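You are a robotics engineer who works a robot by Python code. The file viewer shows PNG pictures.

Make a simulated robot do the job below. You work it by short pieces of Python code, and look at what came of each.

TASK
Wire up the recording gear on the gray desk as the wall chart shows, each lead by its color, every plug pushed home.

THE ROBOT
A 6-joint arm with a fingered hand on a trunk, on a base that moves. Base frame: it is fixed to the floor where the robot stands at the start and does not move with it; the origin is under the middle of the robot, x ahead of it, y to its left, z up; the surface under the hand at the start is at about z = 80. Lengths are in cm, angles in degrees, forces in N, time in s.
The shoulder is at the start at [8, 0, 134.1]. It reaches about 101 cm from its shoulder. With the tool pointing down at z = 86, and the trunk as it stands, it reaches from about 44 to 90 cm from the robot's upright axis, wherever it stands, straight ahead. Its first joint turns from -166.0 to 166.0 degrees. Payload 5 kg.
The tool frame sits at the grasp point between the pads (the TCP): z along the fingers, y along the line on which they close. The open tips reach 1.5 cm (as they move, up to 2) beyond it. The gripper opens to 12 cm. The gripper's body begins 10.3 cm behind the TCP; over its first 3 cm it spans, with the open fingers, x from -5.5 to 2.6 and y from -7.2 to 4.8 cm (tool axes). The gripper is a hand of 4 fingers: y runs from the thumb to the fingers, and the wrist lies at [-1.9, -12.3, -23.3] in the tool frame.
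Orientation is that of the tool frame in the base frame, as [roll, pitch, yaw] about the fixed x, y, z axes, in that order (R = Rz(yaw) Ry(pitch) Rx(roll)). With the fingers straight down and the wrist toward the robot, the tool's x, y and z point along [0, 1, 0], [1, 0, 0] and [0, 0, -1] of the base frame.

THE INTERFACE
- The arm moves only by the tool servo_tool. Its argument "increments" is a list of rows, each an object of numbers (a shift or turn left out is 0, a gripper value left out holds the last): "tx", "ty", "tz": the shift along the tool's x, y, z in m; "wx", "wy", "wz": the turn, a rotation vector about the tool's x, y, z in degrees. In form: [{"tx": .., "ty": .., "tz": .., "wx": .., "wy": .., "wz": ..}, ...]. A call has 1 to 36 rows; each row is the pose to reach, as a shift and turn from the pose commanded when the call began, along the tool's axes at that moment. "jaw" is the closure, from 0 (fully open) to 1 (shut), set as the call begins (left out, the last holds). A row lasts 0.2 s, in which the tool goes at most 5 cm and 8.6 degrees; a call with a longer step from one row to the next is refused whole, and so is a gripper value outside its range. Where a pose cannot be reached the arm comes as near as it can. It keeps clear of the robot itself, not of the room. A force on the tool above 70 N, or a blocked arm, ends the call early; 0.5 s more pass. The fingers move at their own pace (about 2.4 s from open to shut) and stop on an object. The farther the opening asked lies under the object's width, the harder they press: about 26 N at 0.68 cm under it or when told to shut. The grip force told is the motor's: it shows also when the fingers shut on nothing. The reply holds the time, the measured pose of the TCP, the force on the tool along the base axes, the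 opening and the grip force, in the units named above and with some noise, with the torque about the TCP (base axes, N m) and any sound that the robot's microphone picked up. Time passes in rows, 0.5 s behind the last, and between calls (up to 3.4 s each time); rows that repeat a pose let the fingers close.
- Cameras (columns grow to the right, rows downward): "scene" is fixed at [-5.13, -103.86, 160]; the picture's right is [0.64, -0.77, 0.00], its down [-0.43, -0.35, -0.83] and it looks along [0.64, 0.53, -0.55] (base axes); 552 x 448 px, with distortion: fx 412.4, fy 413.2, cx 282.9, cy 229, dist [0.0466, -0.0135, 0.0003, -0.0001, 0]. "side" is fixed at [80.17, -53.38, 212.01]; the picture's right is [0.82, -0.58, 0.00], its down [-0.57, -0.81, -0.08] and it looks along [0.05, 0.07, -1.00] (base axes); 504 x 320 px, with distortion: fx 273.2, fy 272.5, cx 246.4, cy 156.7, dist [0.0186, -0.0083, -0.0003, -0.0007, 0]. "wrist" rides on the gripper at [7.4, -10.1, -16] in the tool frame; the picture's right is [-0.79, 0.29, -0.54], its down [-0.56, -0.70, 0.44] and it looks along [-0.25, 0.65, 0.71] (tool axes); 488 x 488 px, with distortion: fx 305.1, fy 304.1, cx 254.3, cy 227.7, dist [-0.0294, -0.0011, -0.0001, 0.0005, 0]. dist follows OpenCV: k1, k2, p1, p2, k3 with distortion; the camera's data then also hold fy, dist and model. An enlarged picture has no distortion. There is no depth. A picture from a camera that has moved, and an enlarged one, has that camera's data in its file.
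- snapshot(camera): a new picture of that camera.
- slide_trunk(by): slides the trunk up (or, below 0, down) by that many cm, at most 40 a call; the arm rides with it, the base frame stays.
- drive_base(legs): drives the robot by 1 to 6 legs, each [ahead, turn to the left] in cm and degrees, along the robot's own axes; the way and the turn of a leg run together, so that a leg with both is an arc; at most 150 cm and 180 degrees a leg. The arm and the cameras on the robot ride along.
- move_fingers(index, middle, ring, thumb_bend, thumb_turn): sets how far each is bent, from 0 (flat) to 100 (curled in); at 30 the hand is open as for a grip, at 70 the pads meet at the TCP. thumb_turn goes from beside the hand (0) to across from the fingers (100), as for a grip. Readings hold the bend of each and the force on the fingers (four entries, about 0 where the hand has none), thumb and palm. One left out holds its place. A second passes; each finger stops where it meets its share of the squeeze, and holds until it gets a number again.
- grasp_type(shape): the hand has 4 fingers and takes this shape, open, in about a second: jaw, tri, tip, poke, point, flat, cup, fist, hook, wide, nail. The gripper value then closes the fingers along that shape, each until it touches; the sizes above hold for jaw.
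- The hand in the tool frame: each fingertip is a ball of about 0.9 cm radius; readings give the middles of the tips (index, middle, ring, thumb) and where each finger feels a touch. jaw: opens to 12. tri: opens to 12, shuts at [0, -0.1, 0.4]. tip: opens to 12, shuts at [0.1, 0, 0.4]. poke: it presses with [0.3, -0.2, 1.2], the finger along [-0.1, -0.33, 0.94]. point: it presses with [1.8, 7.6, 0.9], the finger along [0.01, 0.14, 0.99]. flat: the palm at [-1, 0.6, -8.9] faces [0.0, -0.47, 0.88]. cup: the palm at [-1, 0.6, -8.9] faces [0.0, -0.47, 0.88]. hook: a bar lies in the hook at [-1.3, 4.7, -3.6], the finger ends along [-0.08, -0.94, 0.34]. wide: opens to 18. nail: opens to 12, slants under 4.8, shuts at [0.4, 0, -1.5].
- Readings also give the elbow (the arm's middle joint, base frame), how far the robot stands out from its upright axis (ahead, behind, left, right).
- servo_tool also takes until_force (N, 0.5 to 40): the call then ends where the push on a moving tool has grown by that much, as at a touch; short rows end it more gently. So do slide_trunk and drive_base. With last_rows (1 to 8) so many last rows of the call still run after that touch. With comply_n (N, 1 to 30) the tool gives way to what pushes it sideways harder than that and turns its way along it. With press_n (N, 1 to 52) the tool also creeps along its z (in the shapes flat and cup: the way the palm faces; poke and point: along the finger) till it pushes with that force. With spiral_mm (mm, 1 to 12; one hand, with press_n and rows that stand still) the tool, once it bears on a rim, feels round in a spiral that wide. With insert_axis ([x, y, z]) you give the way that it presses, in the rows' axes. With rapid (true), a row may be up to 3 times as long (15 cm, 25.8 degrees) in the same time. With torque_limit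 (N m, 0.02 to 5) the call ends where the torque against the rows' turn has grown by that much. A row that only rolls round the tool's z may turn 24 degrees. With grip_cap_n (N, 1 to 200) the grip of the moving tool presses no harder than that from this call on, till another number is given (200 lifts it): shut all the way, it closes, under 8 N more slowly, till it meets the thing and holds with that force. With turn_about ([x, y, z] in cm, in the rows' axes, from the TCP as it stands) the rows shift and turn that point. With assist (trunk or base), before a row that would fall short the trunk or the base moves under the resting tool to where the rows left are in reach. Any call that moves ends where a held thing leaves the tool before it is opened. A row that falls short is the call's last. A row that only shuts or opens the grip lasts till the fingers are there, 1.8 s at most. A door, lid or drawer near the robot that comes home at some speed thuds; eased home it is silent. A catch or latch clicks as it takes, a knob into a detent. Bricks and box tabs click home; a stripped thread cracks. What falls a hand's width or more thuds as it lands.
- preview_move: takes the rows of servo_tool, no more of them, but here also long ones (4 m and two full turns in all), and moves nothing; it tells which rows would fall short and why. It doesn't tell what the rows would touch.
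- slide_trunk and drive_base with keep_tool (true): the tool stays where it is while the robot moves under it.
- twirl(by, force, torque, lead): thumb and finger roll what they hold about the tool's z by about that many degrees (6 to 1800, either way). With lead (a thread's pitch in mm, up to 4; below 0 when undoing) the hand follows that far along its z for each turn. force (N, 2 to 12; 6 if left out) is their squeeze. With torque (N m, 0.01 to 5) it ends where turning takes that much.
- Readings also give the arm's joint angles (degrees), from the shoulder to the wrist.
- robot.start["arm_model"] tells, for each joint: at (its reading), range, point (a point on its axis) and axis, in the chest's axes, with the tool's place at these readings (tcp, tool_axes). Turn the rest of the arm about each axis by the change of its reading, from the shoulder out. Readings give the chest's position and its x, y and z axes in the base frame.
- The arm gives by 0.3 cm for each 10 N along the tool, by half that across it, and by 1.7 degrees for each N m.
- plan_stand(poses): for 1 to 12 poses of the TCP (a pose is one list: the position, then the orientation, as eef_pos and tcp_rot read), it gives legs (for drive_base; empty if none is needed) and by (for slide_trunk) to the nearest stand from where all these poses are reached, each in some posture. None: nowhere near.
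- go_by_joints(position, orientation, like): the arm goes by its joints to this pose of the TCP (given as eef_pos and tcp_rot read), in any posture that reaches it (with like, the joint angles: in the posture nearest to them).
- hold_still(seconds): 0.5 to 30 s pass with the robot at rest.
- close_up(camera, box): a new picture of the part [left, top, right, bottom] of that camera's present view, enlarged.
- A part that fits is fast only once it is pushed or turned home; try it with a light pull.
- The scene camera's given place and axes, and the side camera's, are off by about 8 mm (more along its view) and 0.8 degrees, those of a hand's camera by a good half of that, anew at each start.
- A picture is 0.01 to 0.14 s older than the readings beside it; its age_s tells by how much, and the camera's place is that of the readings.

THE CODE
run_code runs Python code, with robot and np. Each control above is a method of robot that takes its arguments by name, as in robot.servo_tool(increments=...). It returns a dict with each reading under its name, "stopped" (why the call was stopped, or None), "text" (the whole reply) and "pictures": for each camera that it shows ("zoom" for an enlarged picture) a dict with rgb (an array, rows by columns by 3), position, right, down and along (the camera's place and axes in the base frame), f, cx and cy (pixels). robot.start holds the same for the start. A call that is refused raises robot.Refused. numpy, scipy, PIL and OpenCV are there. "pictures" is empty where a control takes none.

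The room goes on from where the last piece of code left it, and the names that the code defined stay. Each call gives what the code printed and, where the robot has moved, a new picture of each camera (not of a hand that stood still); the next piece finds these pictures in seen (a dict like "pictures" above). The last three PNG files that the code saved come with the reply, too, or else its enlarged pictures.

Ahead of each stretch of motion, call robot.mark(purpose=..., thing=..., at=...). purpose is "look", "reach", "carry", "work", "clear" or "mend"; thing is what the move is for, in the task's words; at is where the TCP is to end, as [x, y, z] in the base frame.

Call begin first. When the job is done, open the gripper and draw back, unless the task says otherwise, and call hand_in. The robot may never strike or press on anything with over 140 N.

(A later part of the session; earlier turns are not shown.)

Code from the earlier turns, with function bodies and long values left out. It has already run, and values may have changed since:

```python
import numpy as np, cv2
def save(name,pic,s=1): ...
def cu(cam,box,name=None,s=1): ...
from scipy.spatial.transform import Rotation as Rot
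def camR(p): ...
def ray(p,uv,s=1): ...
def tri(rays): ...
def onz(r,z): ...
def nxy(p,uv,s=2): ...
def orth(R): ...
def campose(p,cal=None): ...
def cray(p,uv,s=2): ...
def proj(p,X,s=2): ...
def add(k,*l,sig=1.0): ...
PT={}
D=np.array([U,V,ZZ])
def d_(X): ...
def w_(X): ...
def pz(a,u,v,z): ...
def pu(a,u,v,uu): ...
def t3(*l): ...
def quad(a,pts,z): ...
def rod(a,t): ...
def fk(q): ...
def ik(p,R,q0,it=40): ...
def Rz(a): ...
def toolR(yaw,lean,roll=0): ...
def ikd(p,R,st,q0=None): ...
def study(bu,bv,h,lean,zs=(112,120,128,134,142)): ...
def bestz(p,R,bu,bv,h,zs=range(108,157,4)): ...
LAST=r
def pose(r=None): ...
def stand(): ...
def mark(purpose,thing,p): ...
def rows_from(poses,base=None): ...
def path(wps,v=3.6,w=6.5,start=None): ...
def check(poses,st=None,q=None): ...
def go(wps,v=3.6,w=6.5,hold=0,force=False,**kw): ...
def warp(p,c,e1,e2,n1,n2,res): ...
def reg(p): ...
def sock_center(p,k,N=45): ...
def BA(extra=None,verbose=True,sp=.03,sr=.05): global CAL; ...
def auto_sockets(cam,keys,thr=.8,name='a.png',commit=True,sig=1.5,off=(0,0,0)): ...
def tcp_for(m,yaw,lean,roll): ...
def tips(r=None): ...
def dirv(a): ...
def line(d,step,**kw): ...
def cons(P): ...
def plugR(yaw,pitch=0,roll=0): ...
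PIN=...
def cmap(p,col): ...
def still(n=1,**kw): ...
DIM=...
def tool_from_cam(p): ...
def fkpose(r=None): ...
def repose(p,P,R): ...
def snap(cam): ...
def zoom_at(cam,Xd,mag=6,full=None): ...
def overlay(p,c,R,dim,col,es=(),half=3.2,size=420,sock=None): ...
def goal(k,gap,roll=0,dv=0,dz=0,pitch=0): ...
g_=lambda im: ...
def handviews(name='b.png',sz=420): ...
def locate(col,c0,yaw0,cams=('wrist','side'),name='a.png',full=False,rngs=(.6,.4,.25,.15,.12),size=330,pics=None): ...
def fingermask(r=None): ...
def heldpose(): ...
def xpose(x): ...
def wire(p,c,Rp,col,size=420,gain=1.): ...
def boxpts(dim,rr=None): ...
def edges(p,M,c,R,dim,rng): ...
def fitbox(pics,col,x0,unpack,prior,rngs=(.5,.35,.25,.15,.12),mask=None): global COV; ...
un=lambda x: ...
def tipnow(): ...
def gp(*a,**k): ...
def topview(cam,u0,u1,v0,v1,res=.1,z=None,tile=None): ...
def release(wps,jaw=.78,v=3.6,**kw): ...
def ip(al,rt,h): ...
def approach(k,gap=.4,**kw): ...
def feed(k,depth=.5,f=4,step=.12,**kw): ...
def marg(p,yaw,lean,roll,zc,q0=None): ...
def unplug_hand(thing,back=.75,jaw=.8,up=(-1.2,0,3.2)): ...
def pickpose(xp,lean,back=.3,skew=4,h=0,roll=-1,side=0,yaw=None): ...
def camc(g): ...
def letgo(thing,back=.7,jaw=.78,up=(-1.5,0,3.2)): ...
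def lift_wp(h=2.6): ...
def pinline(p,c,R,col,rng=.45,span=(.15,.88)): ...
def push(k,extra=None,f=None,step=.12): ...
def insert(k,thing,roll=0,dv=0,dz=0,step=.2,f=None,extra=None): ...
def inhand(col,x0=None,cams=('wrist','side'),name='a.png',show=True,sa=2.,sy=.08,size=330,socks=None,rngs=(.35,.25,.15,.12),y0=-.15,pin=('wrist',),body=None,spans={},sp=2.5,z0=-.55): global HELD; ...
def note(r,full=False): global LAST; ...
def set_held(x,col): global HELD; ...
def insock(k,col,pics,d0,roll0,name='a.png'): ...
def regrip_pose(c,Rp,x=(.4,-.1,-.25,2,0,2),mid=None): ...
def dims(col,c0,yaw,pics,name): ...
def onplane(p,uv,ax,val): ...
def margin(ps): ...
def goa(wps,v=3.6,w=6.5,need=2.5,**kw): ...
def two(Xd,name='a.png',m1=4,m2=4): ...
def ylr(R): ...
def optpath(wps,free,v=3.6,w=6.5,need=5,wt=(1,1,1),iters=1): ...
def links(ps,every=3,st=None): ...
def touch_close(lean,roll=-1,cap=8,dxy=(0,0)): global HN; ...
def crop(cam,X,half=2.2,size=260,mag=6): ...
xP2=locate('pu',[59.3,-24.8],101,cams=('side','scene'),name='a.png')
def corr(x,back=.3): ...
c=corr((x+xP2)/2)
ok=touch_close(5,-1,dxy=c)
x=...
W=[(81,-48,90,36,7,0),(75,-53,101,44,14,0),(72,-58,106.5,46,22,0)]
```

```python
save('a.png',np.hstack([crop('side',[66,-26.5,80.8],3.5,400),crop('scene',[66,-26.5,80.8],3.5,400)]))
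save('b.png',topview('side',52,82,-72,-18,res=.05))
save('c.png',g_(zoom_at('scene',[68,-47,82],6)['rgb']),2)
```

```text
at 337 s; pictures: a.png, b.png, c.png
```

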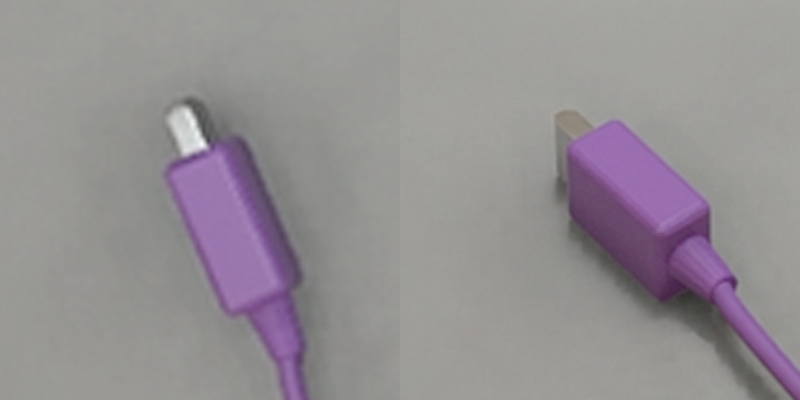

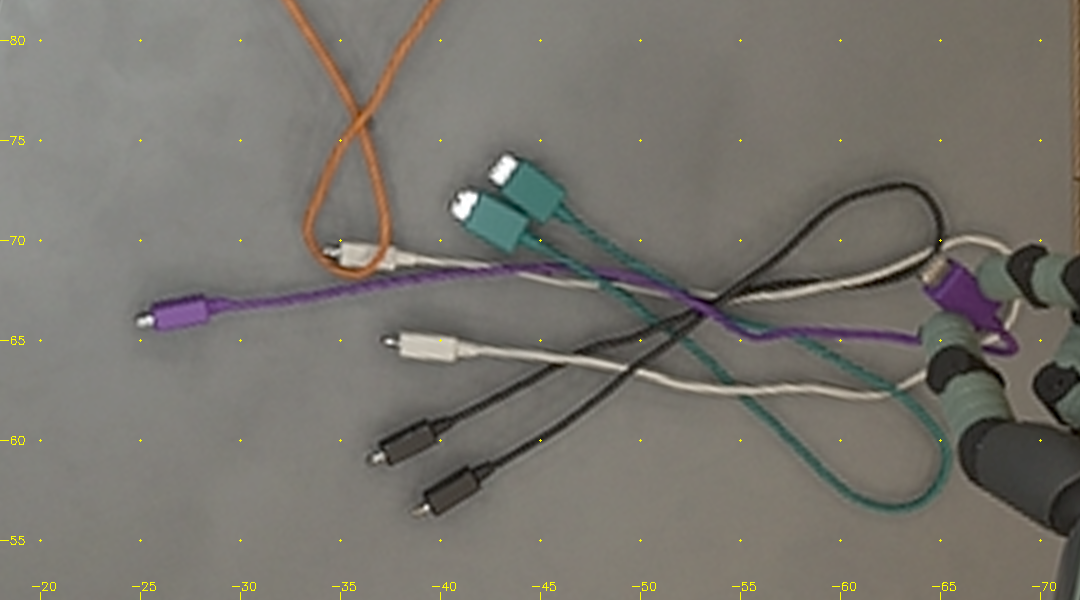

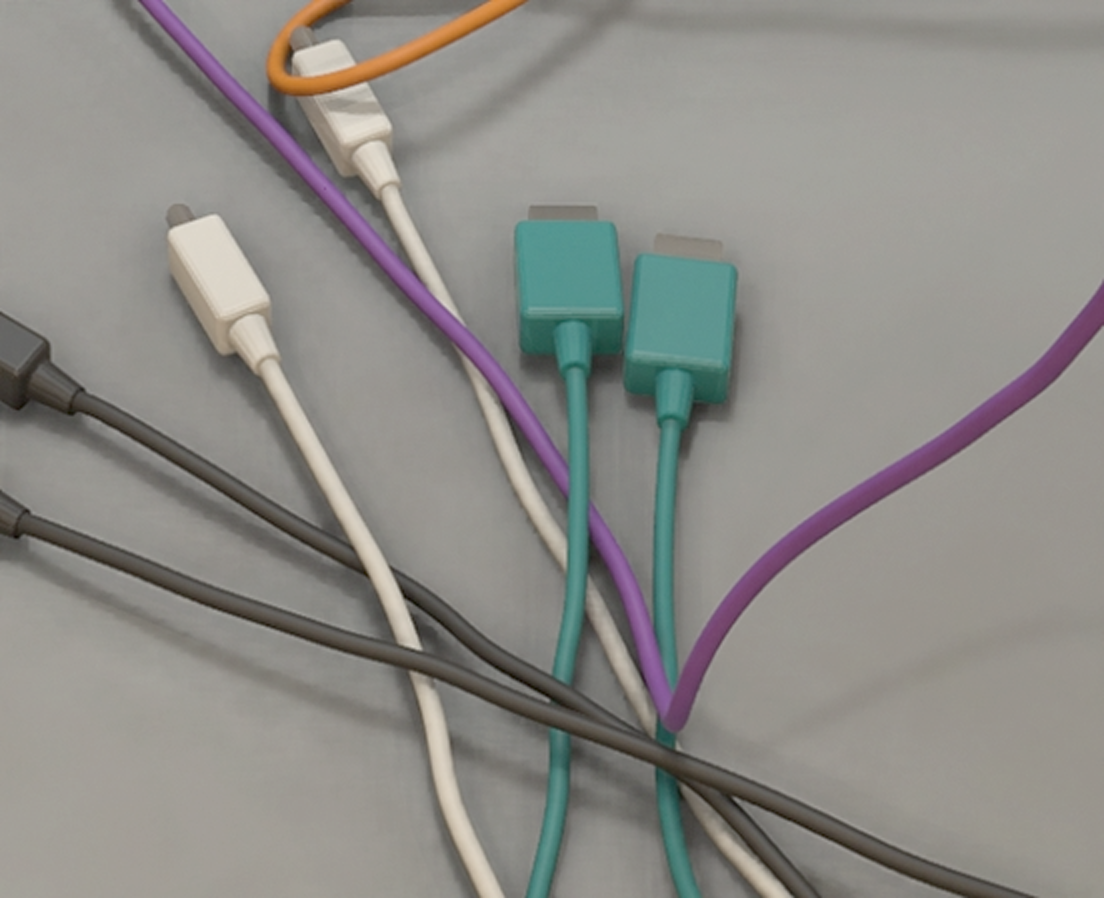

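```python
W=[(78,-62,101,42,16,0),(85,-60,91.5,36,8,0),(87,-53,85.5,34,5,-1),(85.5,-46.6,82.2,36,5,-1)]
mark('carry','purple plug, set down clear of teal',(85.5,-46.6,81.4))
goa(W)
save('c.png',topview('scene',52,94,-72,-18,res=.055))
```

```text
n 13 margin 22 [ 58.  40.  89.  25. -93.   4.] err 0.01 maxdq 7 elbow z 105 end [ 32.  30.  66. -12. -60.  27.]
t340 p[ 85.59 -46.63  81.89] ylr[36.3  4.9 -1.6] F[-1.2 -0.7 -0.4] w1.2 g26 | touch: [[0.27, 0.94, 0.43], -, -, [0.13, -0.92, 0.32]]
at 340 s; pictures: scene, wrist, side, c.png
```

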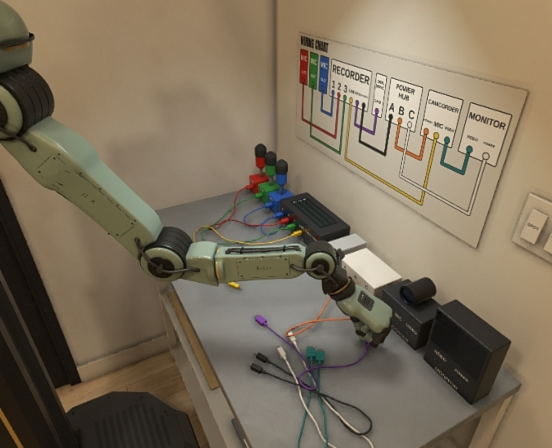

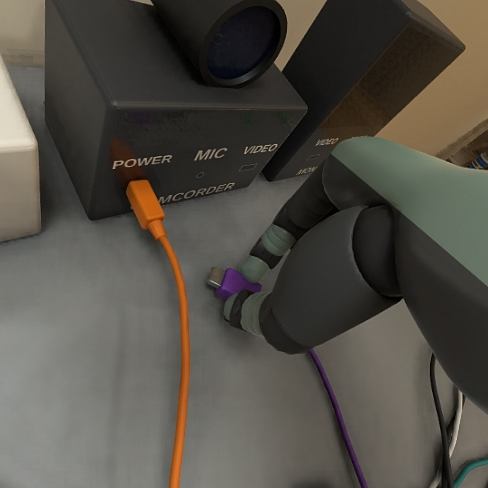

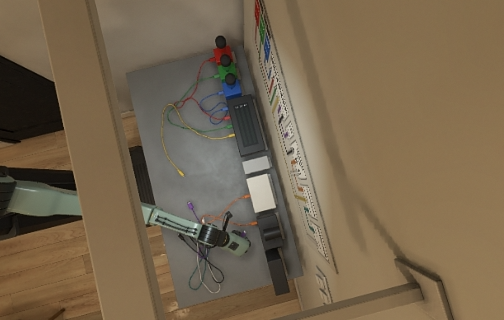

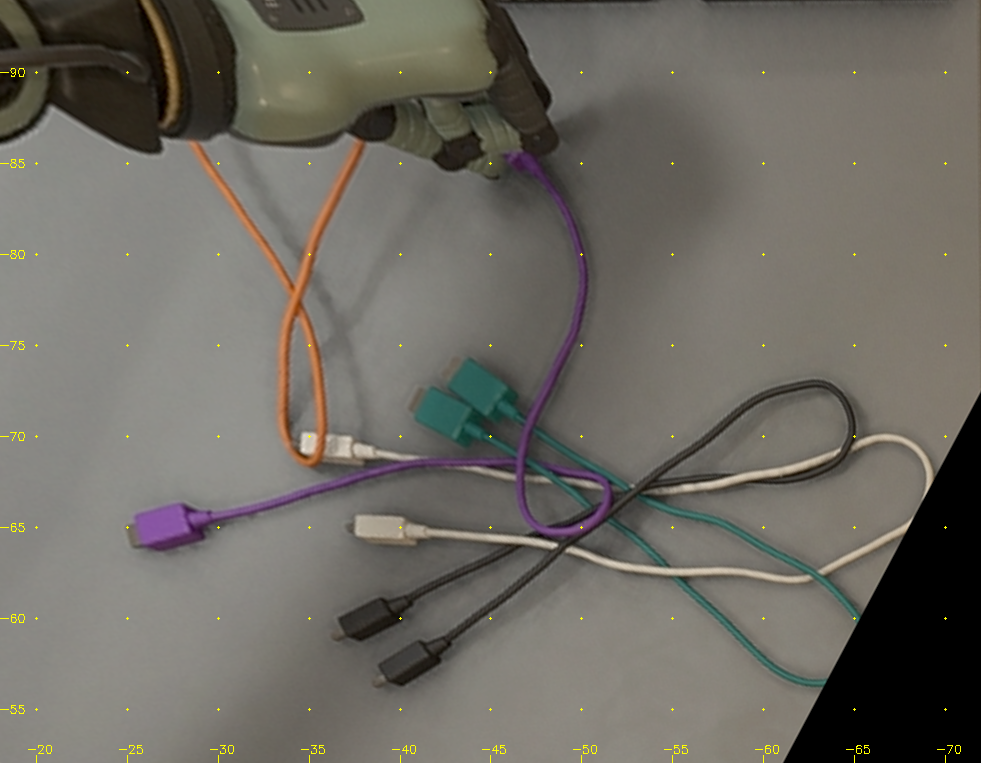

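```python
save('a.png',g_(zoom_at('scene',[70,-47,82],6)['rgb']),2)
save('b.png',g_(zoom_at('side',[68,-49,82],6)['rgb']),2)
```

```text
at 340 s; pictures: a.png, b.png
```

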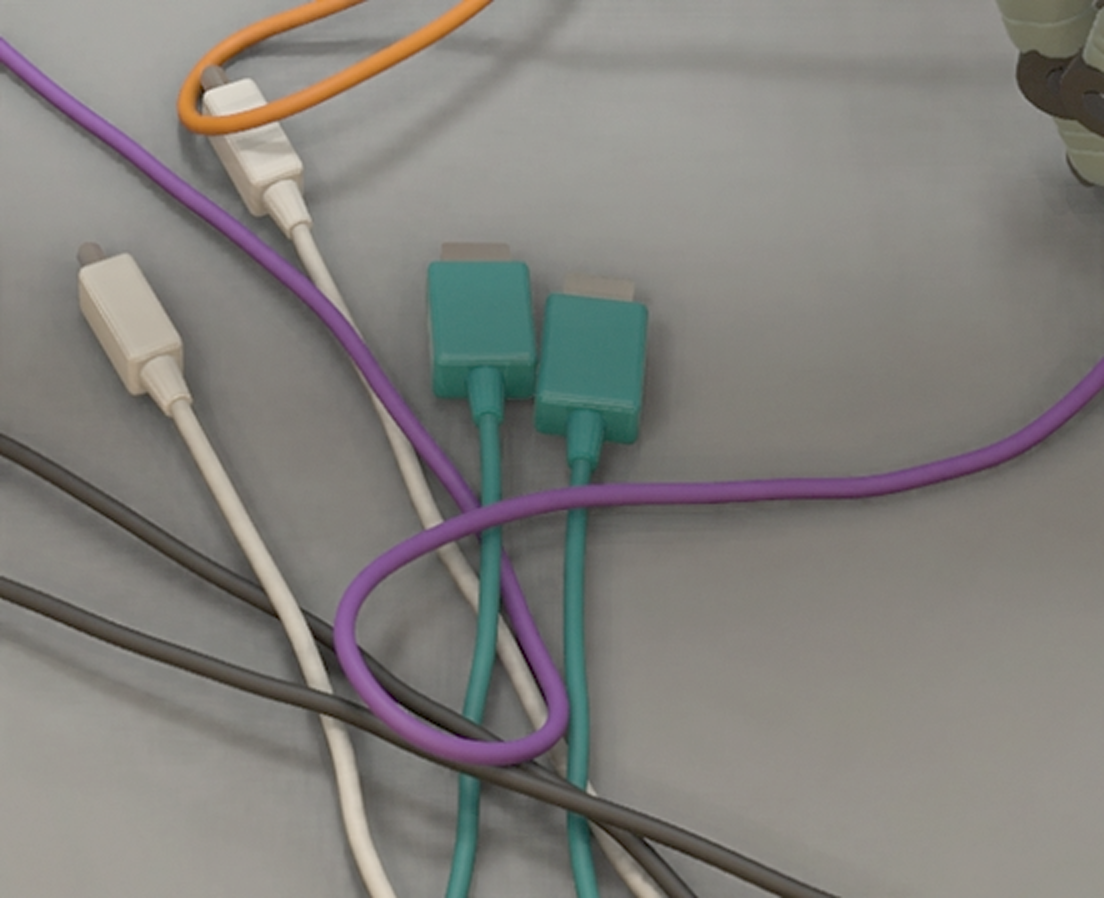

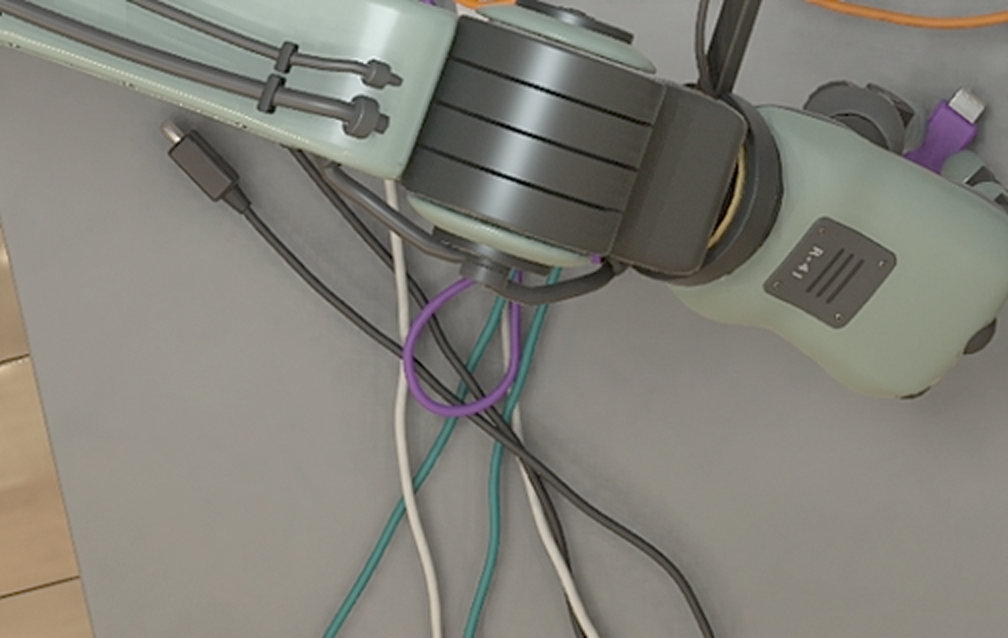

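```python
r=line([0,0,-.8],.2,until_force=2)
xT1=locate('te',[71,-42.7],58,cams=('scene',),name='a.png')
xT2=locate('te',[72.6,-44.7],48,cams=('scene',),name='b.png')
a,b=tips(); print(a.round(2),b.round(2))
```

```text
t341 p[ 85.63 -46.76  81.52] ylr[36.2  4.9 -1.5] F[-0.2 -0.6  1.2] w1.2 g26 STOP:force | touch: [[0.22, 0.99, 0.48], -, -, [0.1, -0.82, 0.19]]
te [ 71.05 -42.8   62.2 ] [81]
te [ 72.49 -44.64  53.16] [81]
[ 86.72 -47.78  81.07] [ 84.77 -45.45  81.21]
at 341 s; pictures: scene, wrist, side, a.png, b.png
```

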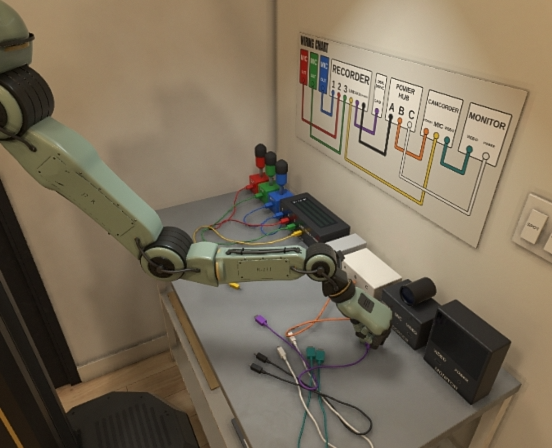

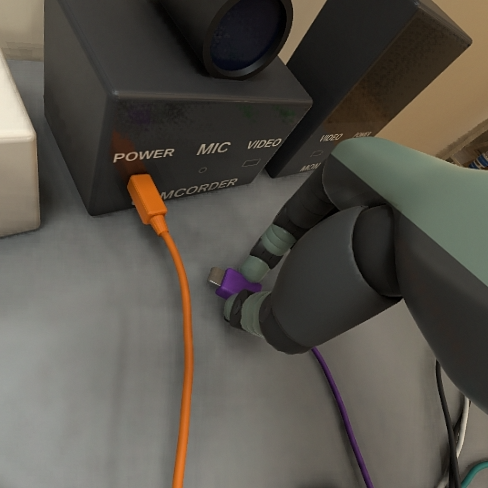

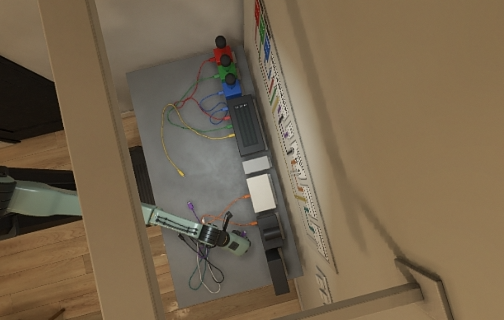

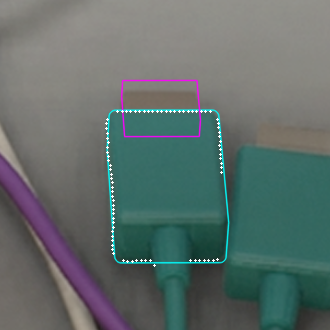

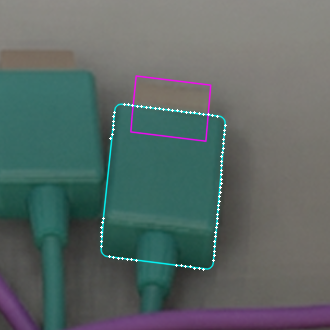

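```python
PIN['te']=(.85,1.4,.45)
mark('clear','purple plug',(85.6,-46.8,85))
P,R=pose(); y=ylr(R)
release([tuple(P+[0,0,3.2])+tuple(y)],jaw=.77,v=1.7)
pkT=pickpose(xT1,5,back=-2.6,skew=4,h=3,roll=-1,side=-.05)
mark('reach','teal plug',pickpose(xT1,5)[:3])
goa([(79,-43.5,92,47,5,-1),(pkT[0],pkT[1],pkT[2]+10.5)+pkT[3:]])
note(robot.slide_trunk(by=-10.5)); print(stand())
x1=locate('te',xT1[:2],xT1[2],cams=('wrist','scene'),name='a.png')
a,b=tips(); print(a.round(2),b.round(2))
```

```text
n 4 margin 52 [ 32.  31.  70. -11. -63.  26.] err 0.01 maxdq 3 elbow z 105 end [ 32.  31.  70. -11. -63.  26.]
t343 p[ 85.51 -46.65  84.7 ] ylr[36.2  4.9 -1.5] F[ 0.2  0.2 -0.7] w2.9 g0
n 8 margin 25 [ 40.  17. 110.   9. -90.  -3.] err 0.01 maxdq 7 elbow z 100 end [ 40.  17. 110.   9. -90.  -3.]
t345 p[ 72.35 -40.7   94.93] ylr[58.2  4.9 -1. ] F[1.2 0.5 0.2] w2.9 g0
t347 p[ 72.42 -40.8   84.54] ylr[58.2  4.9 -0.9] F[-1.2  0.1 -0.3] w2.9 g0
(np.float64(16.96719758861264), np.float64(-8.652826473989727), np.float64(0.4408001369017745), np.float64(127.58))
te [ 71.05 -42.78  61.66] [0, 81]
[ 74.38 -41.88  84.04] [ 70.41 -39.53  84.1 ]
at 347 s; pictures: scene, wrist, side, a.png
```

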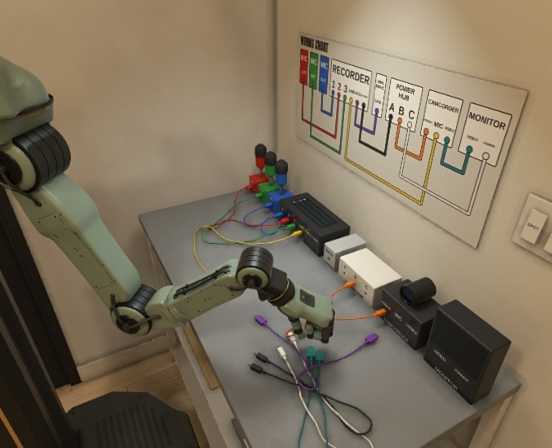

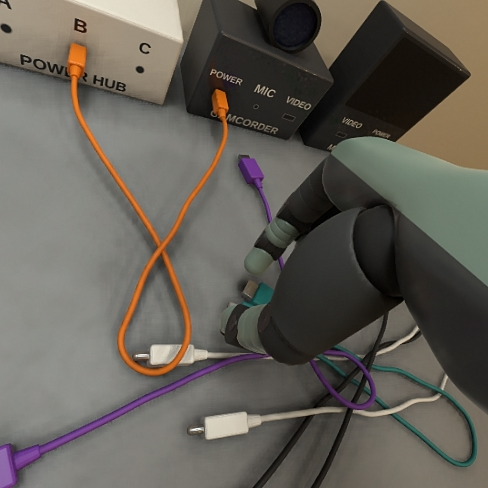

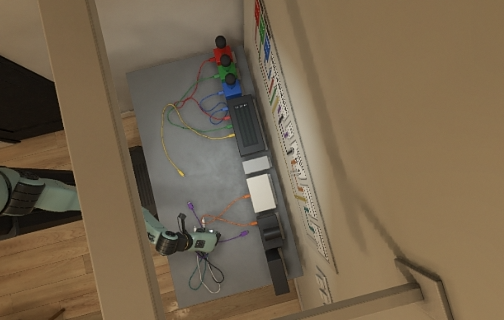

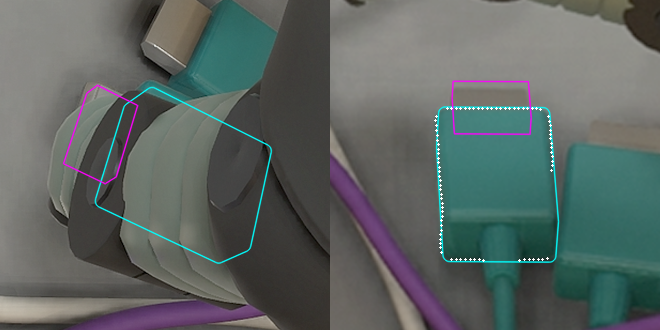

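```python
pa=pickpose(xT1,5,back=-2.55,skew=4,h=.35,roll=-1,side=-.05); pb=pickpose(xT1,5,back=.3,skew=4,h=.3,roll=-1,side=-.1)
r=go([pa],v=1.2,until_force=4); a,b=tips(); print(a.round(2),b.round(2))
if not r['stopped']:
    r=go([pb],v=.55,until_force=5); a,b=tips(); print(a.round(2),b.round(2))
x1=locate('te',xT1[:2],xT1[2],cams=('wrist','scene'),name='a.png')
save('b.png',g_(zoom_at('scene',[74,-45,82],5)['rgb']),1.6)
```

```text
n 5 margin 25 [ 40.  17. 110.   9. -90.  -4.] err 0.01 maxdq 1 elbow z 89 end [ 40.  15. 108.   9. -86.  -4.]
t349 p[ 72.18 -40.66  81.65] ylr[58.2  4.9 -0.9] F[-0.4  0.  -0.9] w2.9 g0
[ 74.15 -41.74  81.15] [ 70.18 -39.39  81.21]
n 8 margin 29 [ 40.  15. 108.   9. -86.  -4.] err 0.00 maxdq 1 elbow z 89 end [ 44.  16. 107.  11. -86.  -7.]
t351 p[ 71.14 -43.19  81.61] ylr[58.2  4.9 -0.9] F[0.4 0.1 1.1] w2.8 g0 | touch: [[-0.55, 2.29, 1.14], -, -, -]
[ 73.1  -44.27  81.11] [ 69.13 -41.92  81.17]
te [ 70.9  -43.27  60.31] [68, 31]
at 351 s; pictures: scene, wrist, side, a.png, b.png
```

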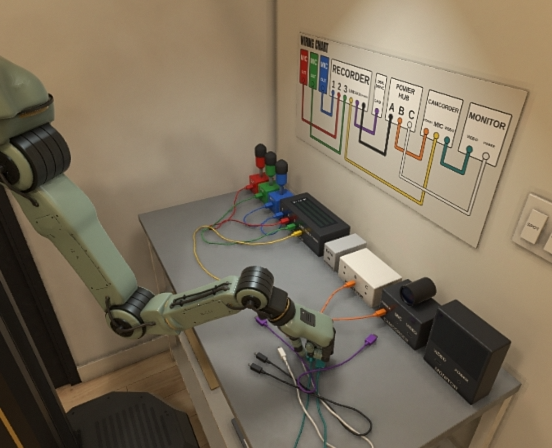

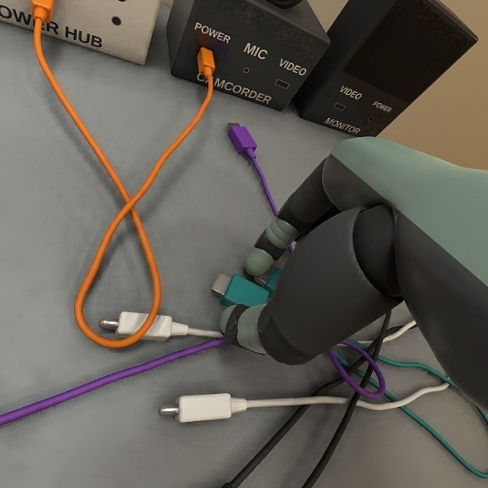

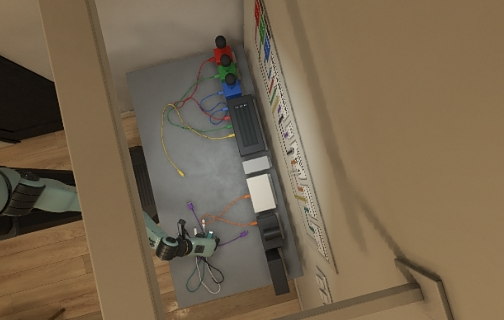

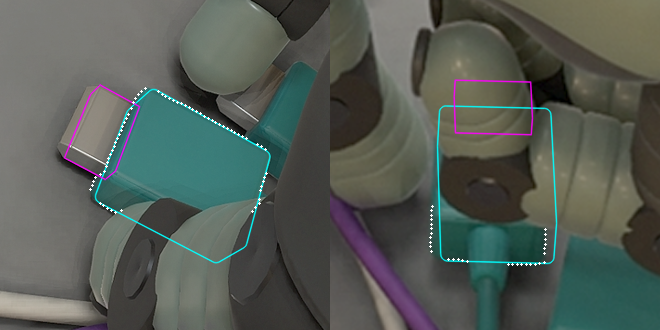

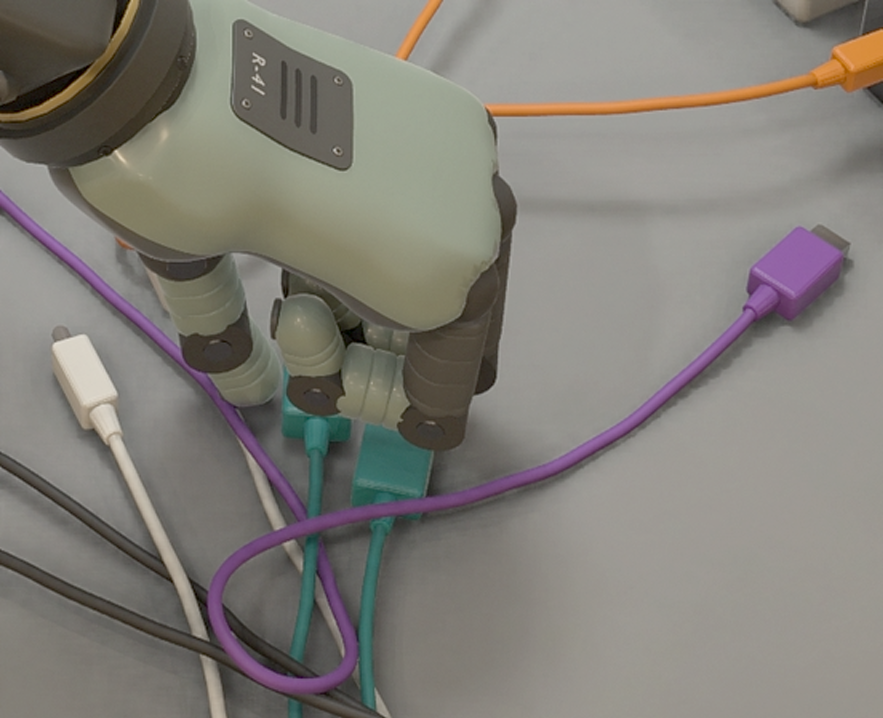

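```python
d=-.75*dirv(60)+.15*dirv(-30)
r=line(d+[0,0,.05],.25)
x1=locate('te',x1[:2],x1[2],cams=('wrist',),name='a.png')
a,b=tips(); m=(a+b)/2; print('along',((m-np.r_[x1[:2],0])@dirv(x1[2])).round(2),'lat',((m-np.r_[x1[:2],0])@dirv(x1[2]+90)).round(2))
r=still(5,jaw=1,grip_cap_n=8,press_n=2.5); HN=toolR(0,5,-1).T
x=inhand('te',[.3,-.12,-.5,3,0,3],cams=('wrist','scene'),pin=(),body=('wrist',))
a,b=tips(); print(a.round(2),b.round(2))
```

```text
t352 p[ 70.78 -43.86  81.73] ylr[58.2  4.9 -0.9] F[-0.3  1.2  1.1] w2.8 g0 | touch: [[-0.56, 2.29, 1.11], -, -, -]
te [ 70.69 -43.75  59.  ] [68]
along 0.03 lat -0.07
t354 p[ 70.8  -43.79  81.61] ylr[58.2  4.9 -1. ] F[ 0.1 -0.2  2.4] w1.9 g8 | touch: [[0.04, 1.09, 0.66], -, -, [-0.07, -1.15, 0.33]]
inhand [-0.   -0.13 -0.48 -2.61 -5.45 -0.18] line [2.7 2.9] n [43] ypr [55.6 -5.6 -0.2]  pinres []
[ 72.24 -44.46  81.12] [ 69.23 -42.79  81.3 ]
at 354 s; pictures: scene, wrist, side, a.png
```

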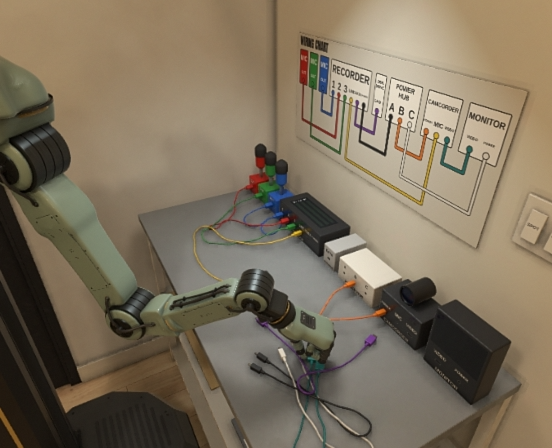

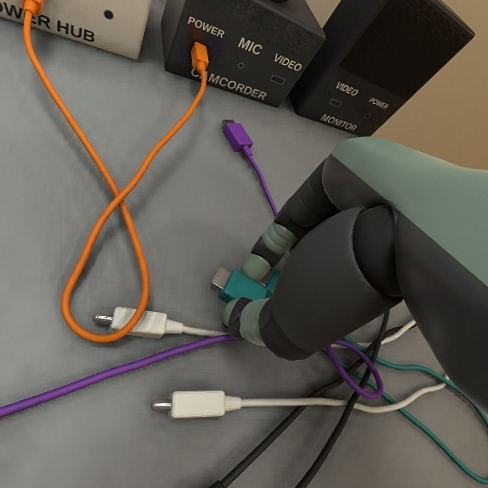

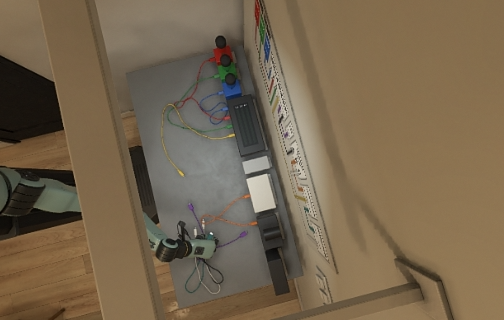

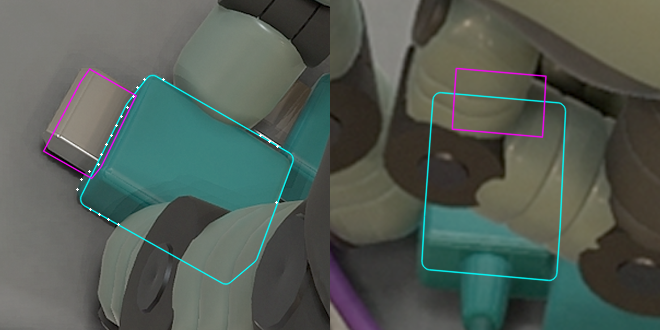

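```python
x=inhand('te',[.1,-.12,-.5,3,0,3],cams=('wrist',),pin=(),body=('wrist',),sp=1.,sa=1.,show=False)
g=goal('cV',2.0,roll=0); print(np.round(g,1))
mark('carry','teal plug to camcorder VIDEO',g[:3])
goa([lift_wp(2.5),(71.8,-44,88.5,54,8,-1),(76,-46.5,94,38,10,-1),(84,-50.5,90,10,7,-1),g],v=2.6,grip_cap_n=200)
x=inhand('te',HELD['x'],cams=('wrist','side','scene'),pin=(),body=('wrist','side'),socks='cV')
save('b.png',topview('scene',52,94,-72,-18,res=.055))
```

```text
inhand [-0.03 -0.14 -0.47  1.09 -0.17  2.3 ] line [2.7 2.9] n [40] ypr [59.3 -0.3  2.3]  pinres []
[ 89.8 -51.4  84.3  -0.5   5.2  -3.3]
n 16 margin 17 [ 42.  27. 109.   5. -98.  10.] err 0.01 maxdq 9 elbow z 90 end [ 26.  49.  52. -34. -79.  67.]
t358 p[ 89.68 -51.46  84.09] ylr[-0.9  5.6 -3.1] F[-0.2 -0.3  1.2] w1.6 g12 | touch: [[0.28, 1.05, 0.57], -, -, [0.31, -0.98, 0.27]]
inhand [  0.1   -0.16  -0.59 -12.24  -3.11   4.  ] line [-2.7  3.1] n [46, 21] ypr [-13.2  -2.1   2.1] tip-sock [-1.83 -0.7  -0.4 ] pinres []
at 358 s; pictures: scene, wrist, side, a.png, b.png
```

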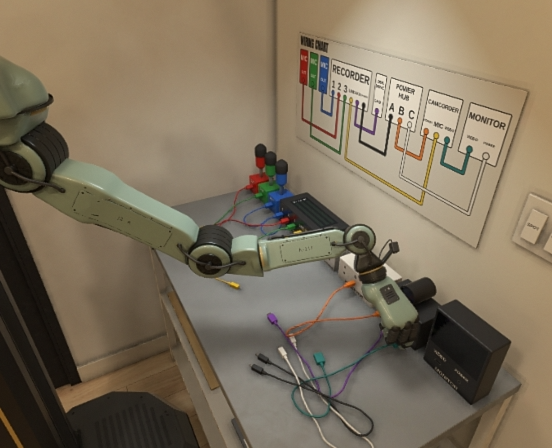

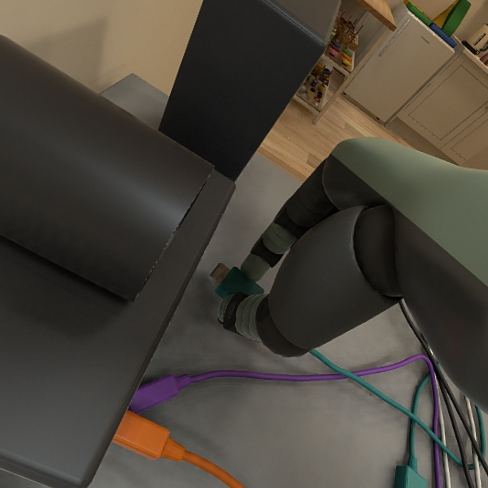

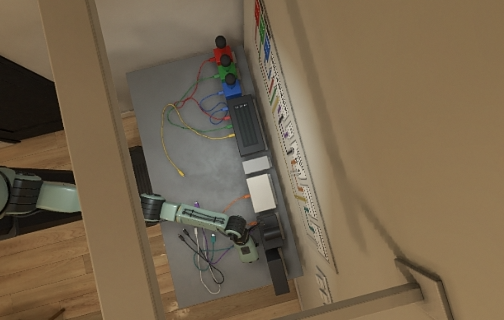

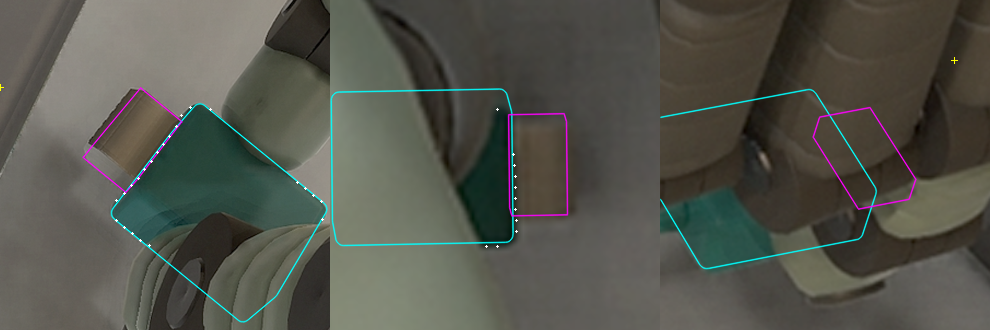

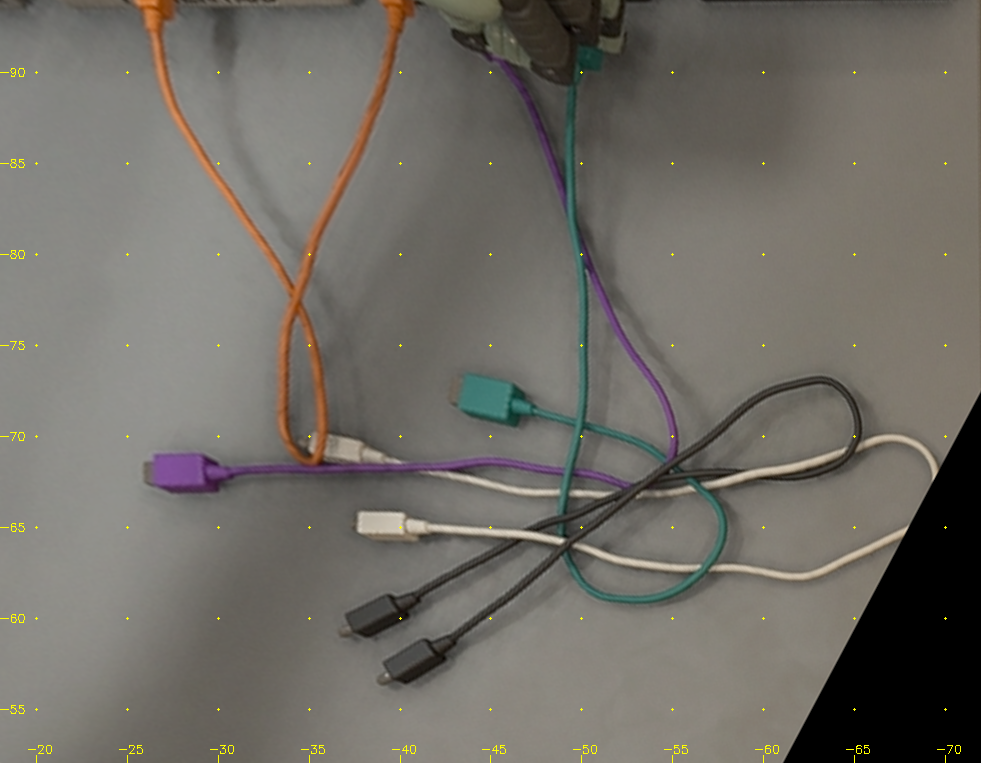

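```python
p=HELD['pics']
save('a.png',g_(p[0]['rgb']),2)
save('b.png',crop('side',tipnow()-[1,0,0],2.6,700))
save('c.png',np.hstack([crop('side',[72,-45.3,80.6],2.6,450),crop('scene',[72,-45.3,80.6],2.6,450)]))
print(LAST['fingertips'],LAST['touch'] if 'touch' in LAST else '',LAST['finger forces'])
```

```text
[[0.14, 1.57, 0.53], [-1.1, -0.18, -7.08], [-3.25, -0.49, -7.9], [0.32, -1.82, 0.3]] [[0.28, 1.05, 0.57], None, None, [0.31, -0.98, 0.27]] [9.4, 0.1, 0.1, 0.0, 9.4, 0.1]
at 358 s; pictures: a.png, b.png, c.png
```

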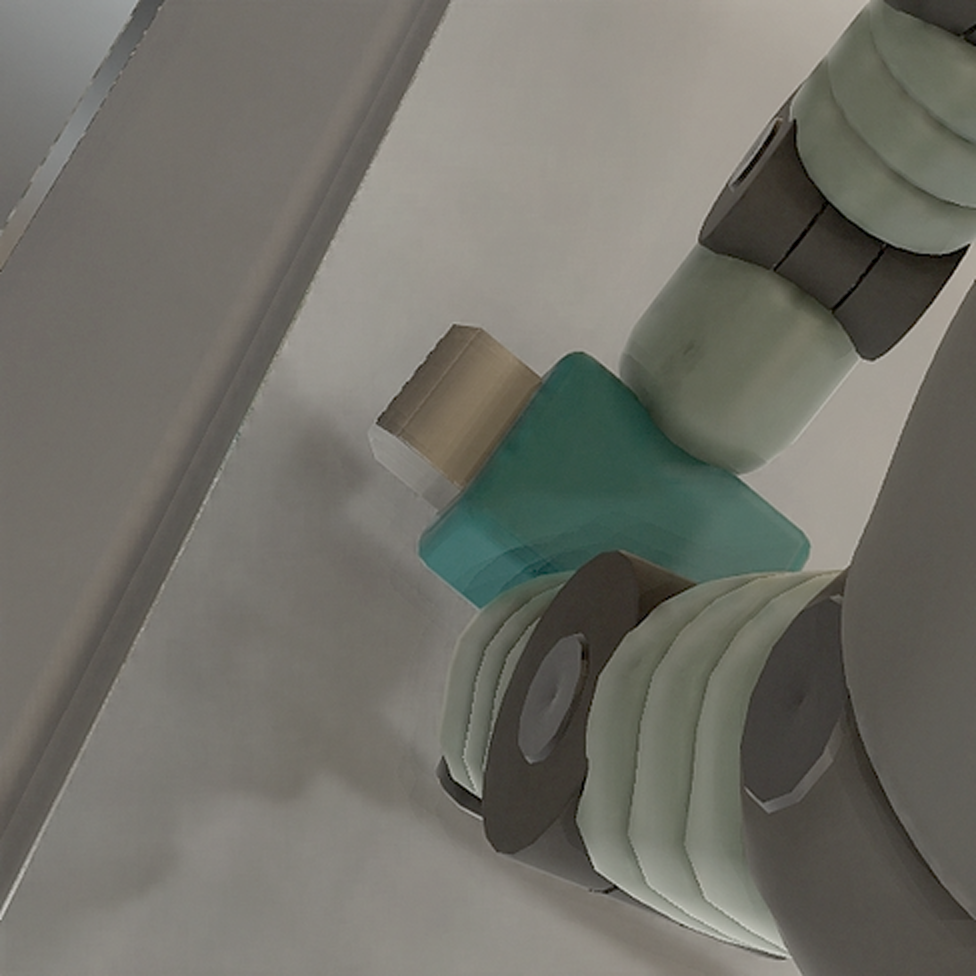

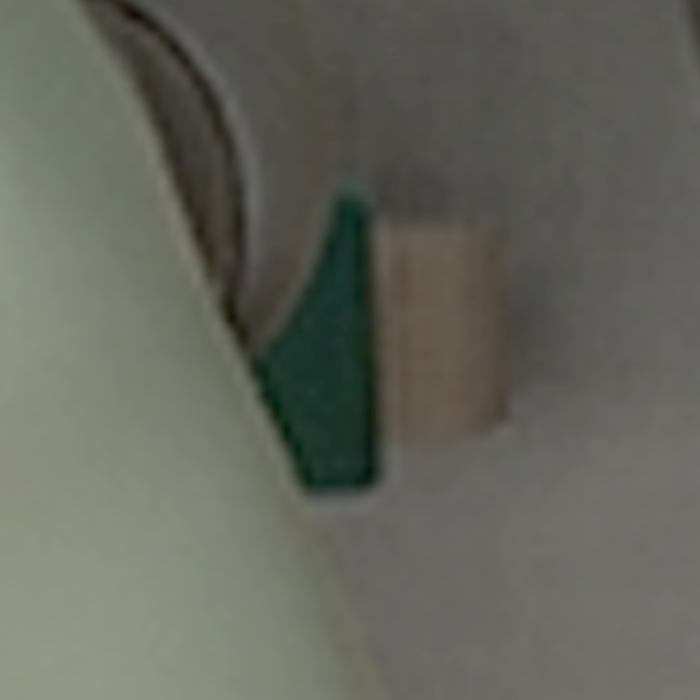

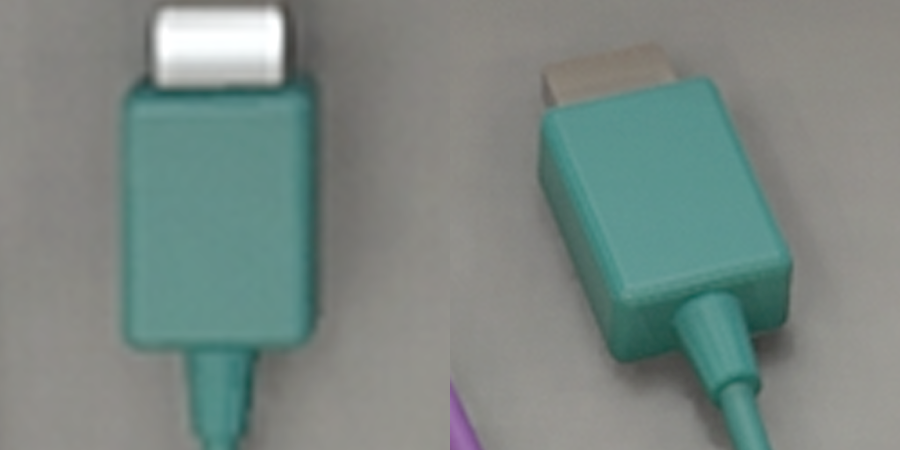

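```python
def fit_flat(col,x0,pts,pics,bodycams=('wrist','side'),dim=None,sock=None,name='a.png',sa=8.):
    "pts: list of (pic, pixel, local point on the tongue measured from the body's front)"
    P,R=pose(); a,b=tips(); m=(a+b)/2; Rn=R@HN; dim=dim or DIM[col]; n=Rn.T@(b-a); n/=np.linalg.norm(n)
    un=lambda x:(m+Rn@x[:3],Rn@plugR(*x[3:]),dim); x0=np.array(x0,float)
    def pr(x):
        c,Rp,_=un(x); r=[(x[:3]@n+.13)/.08,(x[2]+.52)/.12,(x[3]-x0[3])/sa,x[4]/5,(x[5]-3)/4]
        for p,q,l in pts:
            sc=p['f']/np.linalg.norm(w_(c)-p['position']); e=(proj(p,np.array([c+Rp@(np.array(l)+[dim[0]/2,0,0])])@D,1)[0]-q)/sc/(.012 if p['cam']=='wrist' else .03); r+=list(e)
        return r
    bp=[p for p in pics if p['cam'] in bodycams]
    x,E=fitbox(bp,col,x0,un,pr,mask=fingermask(),rngs=(.25,.15,.12))
    c,Rp,_=un(x); global HELD; HELD=dict(col=col,c=R.T@(c-P),R=R.T@Rp,x=x,pics=pics)
    e=Rot.from_matrix(Rp).as_euler('ZYX',degrees=True)*[1,-1,1]
    print(x.round(2),'sd',np.sqrt(np.diag(COV)).round(2),'ypr',e.round(1),'tip-sock',(tipnow()-d_(PT[sock])).round(2) if sock else '',np.round(pr(x),1))
    save(name,np.hstack([overlay(p,c,Rp,dim,col,[e for pp,ee in zip(bp,E) if pp is p for e in ee],size=420,sock=sock,half=2.5) for p in pics])); return x
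p=HELD['pics']; pw=p[0]; h2=lambda a,b:np.array([(a+.5)/2-.5,(b+.5)/2-.5])
for (L,w,h,dim) in [(.9,1.4,.45,(2.7,2.05,1.15)),(.9,1.4,.45,(2.75,2.1,1.2)),(.9,1.4,.45,(2.8,2.1,1.2))]:
    ch=.2
    pts=[(pw,h2(481,327),[L-ch,-w/2,h/2]),(pw,h2(541,377),[0,-w/2,h/2]),(pw,h2(399,432),[L-ch,w/2,h/2]),(pw,h2(462,488),[0,w/2,h/2]),(pw,h2(381,463),[L-ch,w/2,-h/2])]
    PIN['te']=(L,w,h); x=fit_flat('te',[.1,-.16,-.59,-12,-2,4],pts,p,dim=dim,sock='cV')
```

```text
[  0.13  -0.15  -0.54 -12.06  -3.52   3.95] sd [0.01 0.03 0.05 0.32 0.58 0.76] ypr [-13.   -2.5   2. ] tip-sock [-1.75 -0.69 -0.37] [-0.6 -0.2 -0.  -0.7  0.2  0.8  2.9  2.7  3.1 -1.   1.6  1.  -0.6 -2.2 -2.7]
[  0.09  -0.21  -0.56 -11.68  -5.37   3.43] sd [0.01 0.03 0.05 0.31 0.59 0.79] ypr [-12.7  -4.3   1.5] tip-sock [-1.8  -0.74 -0.46] [-1.3 -0.3  0.  -1.1  0.1  0.   2.7  2.6  1.7 -1.5  2.   1.2 -1.5 -1.5 -1.9]
[  0.06  -0.21  -0.57 -11.73  -5.16   3.47] sd [0.01 0.03 0.05 0.31 0.6  0.79] ypr [-12.7  -4.1   1.5] tip-sock [-1.82 -0.74 -0.47] [-1.4 -0.5  0.  -1.   0.1  0.1  2.7  2.6  1.8 -1.4  1.9  1.2 -1.5 -1.5 -2.1]
at 358 s; pictures: a.png
```

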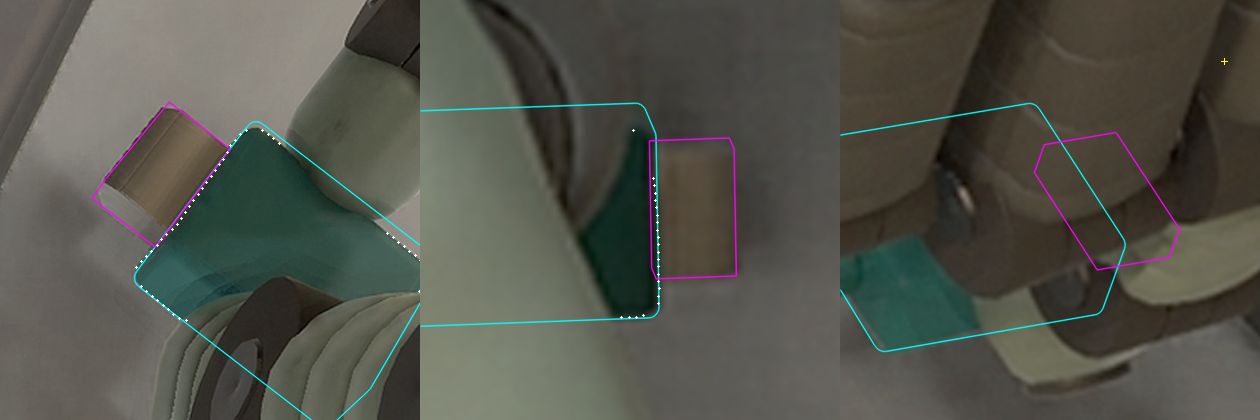

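```python
DIM['te']=(2.7,2.05,1.15)
mark('mend','teal plug in the pinch',pose()[0])
r=still(4,grip_cap_n=5)
print(LAST['fingertips'],LAST['finger forces'])
x=inhand('te',[.13,-.15,-.54,-8,-2,4],cams=('wrist','side','scene'),pin=(),body=('wrist','side'),socks='cV',sa=6)
```

```text
t359 p[ 89.68 -51.45  84.05] ylr[-0.8  5.6 -3. ] F[-0.3 -0.3  0.2] w1.9 g3 | touch: [[0.18, 1.0, 0.49], -, -, [0.1, -1.06, 0.36]]
[[0.04, 1.65, 0.47], [-1.17, -0.39, -6.38], [-3.27, -0.69, -7.2], [0.06, -2.01, 0.31]] [2.3, 0.1, 0.0, 0.0, 2.1, 0.0]
inhand [ 0.1  -0.19 -0.59 -8.03 -6.9   3.89] line [-0.1  1.5] n [54, 15] ypr [-9. -6.  2.] tip-sock [-1.94 -0.51 -0.59] pinres []
at 359 s; pictures: scene, wrist, side, a.png
```

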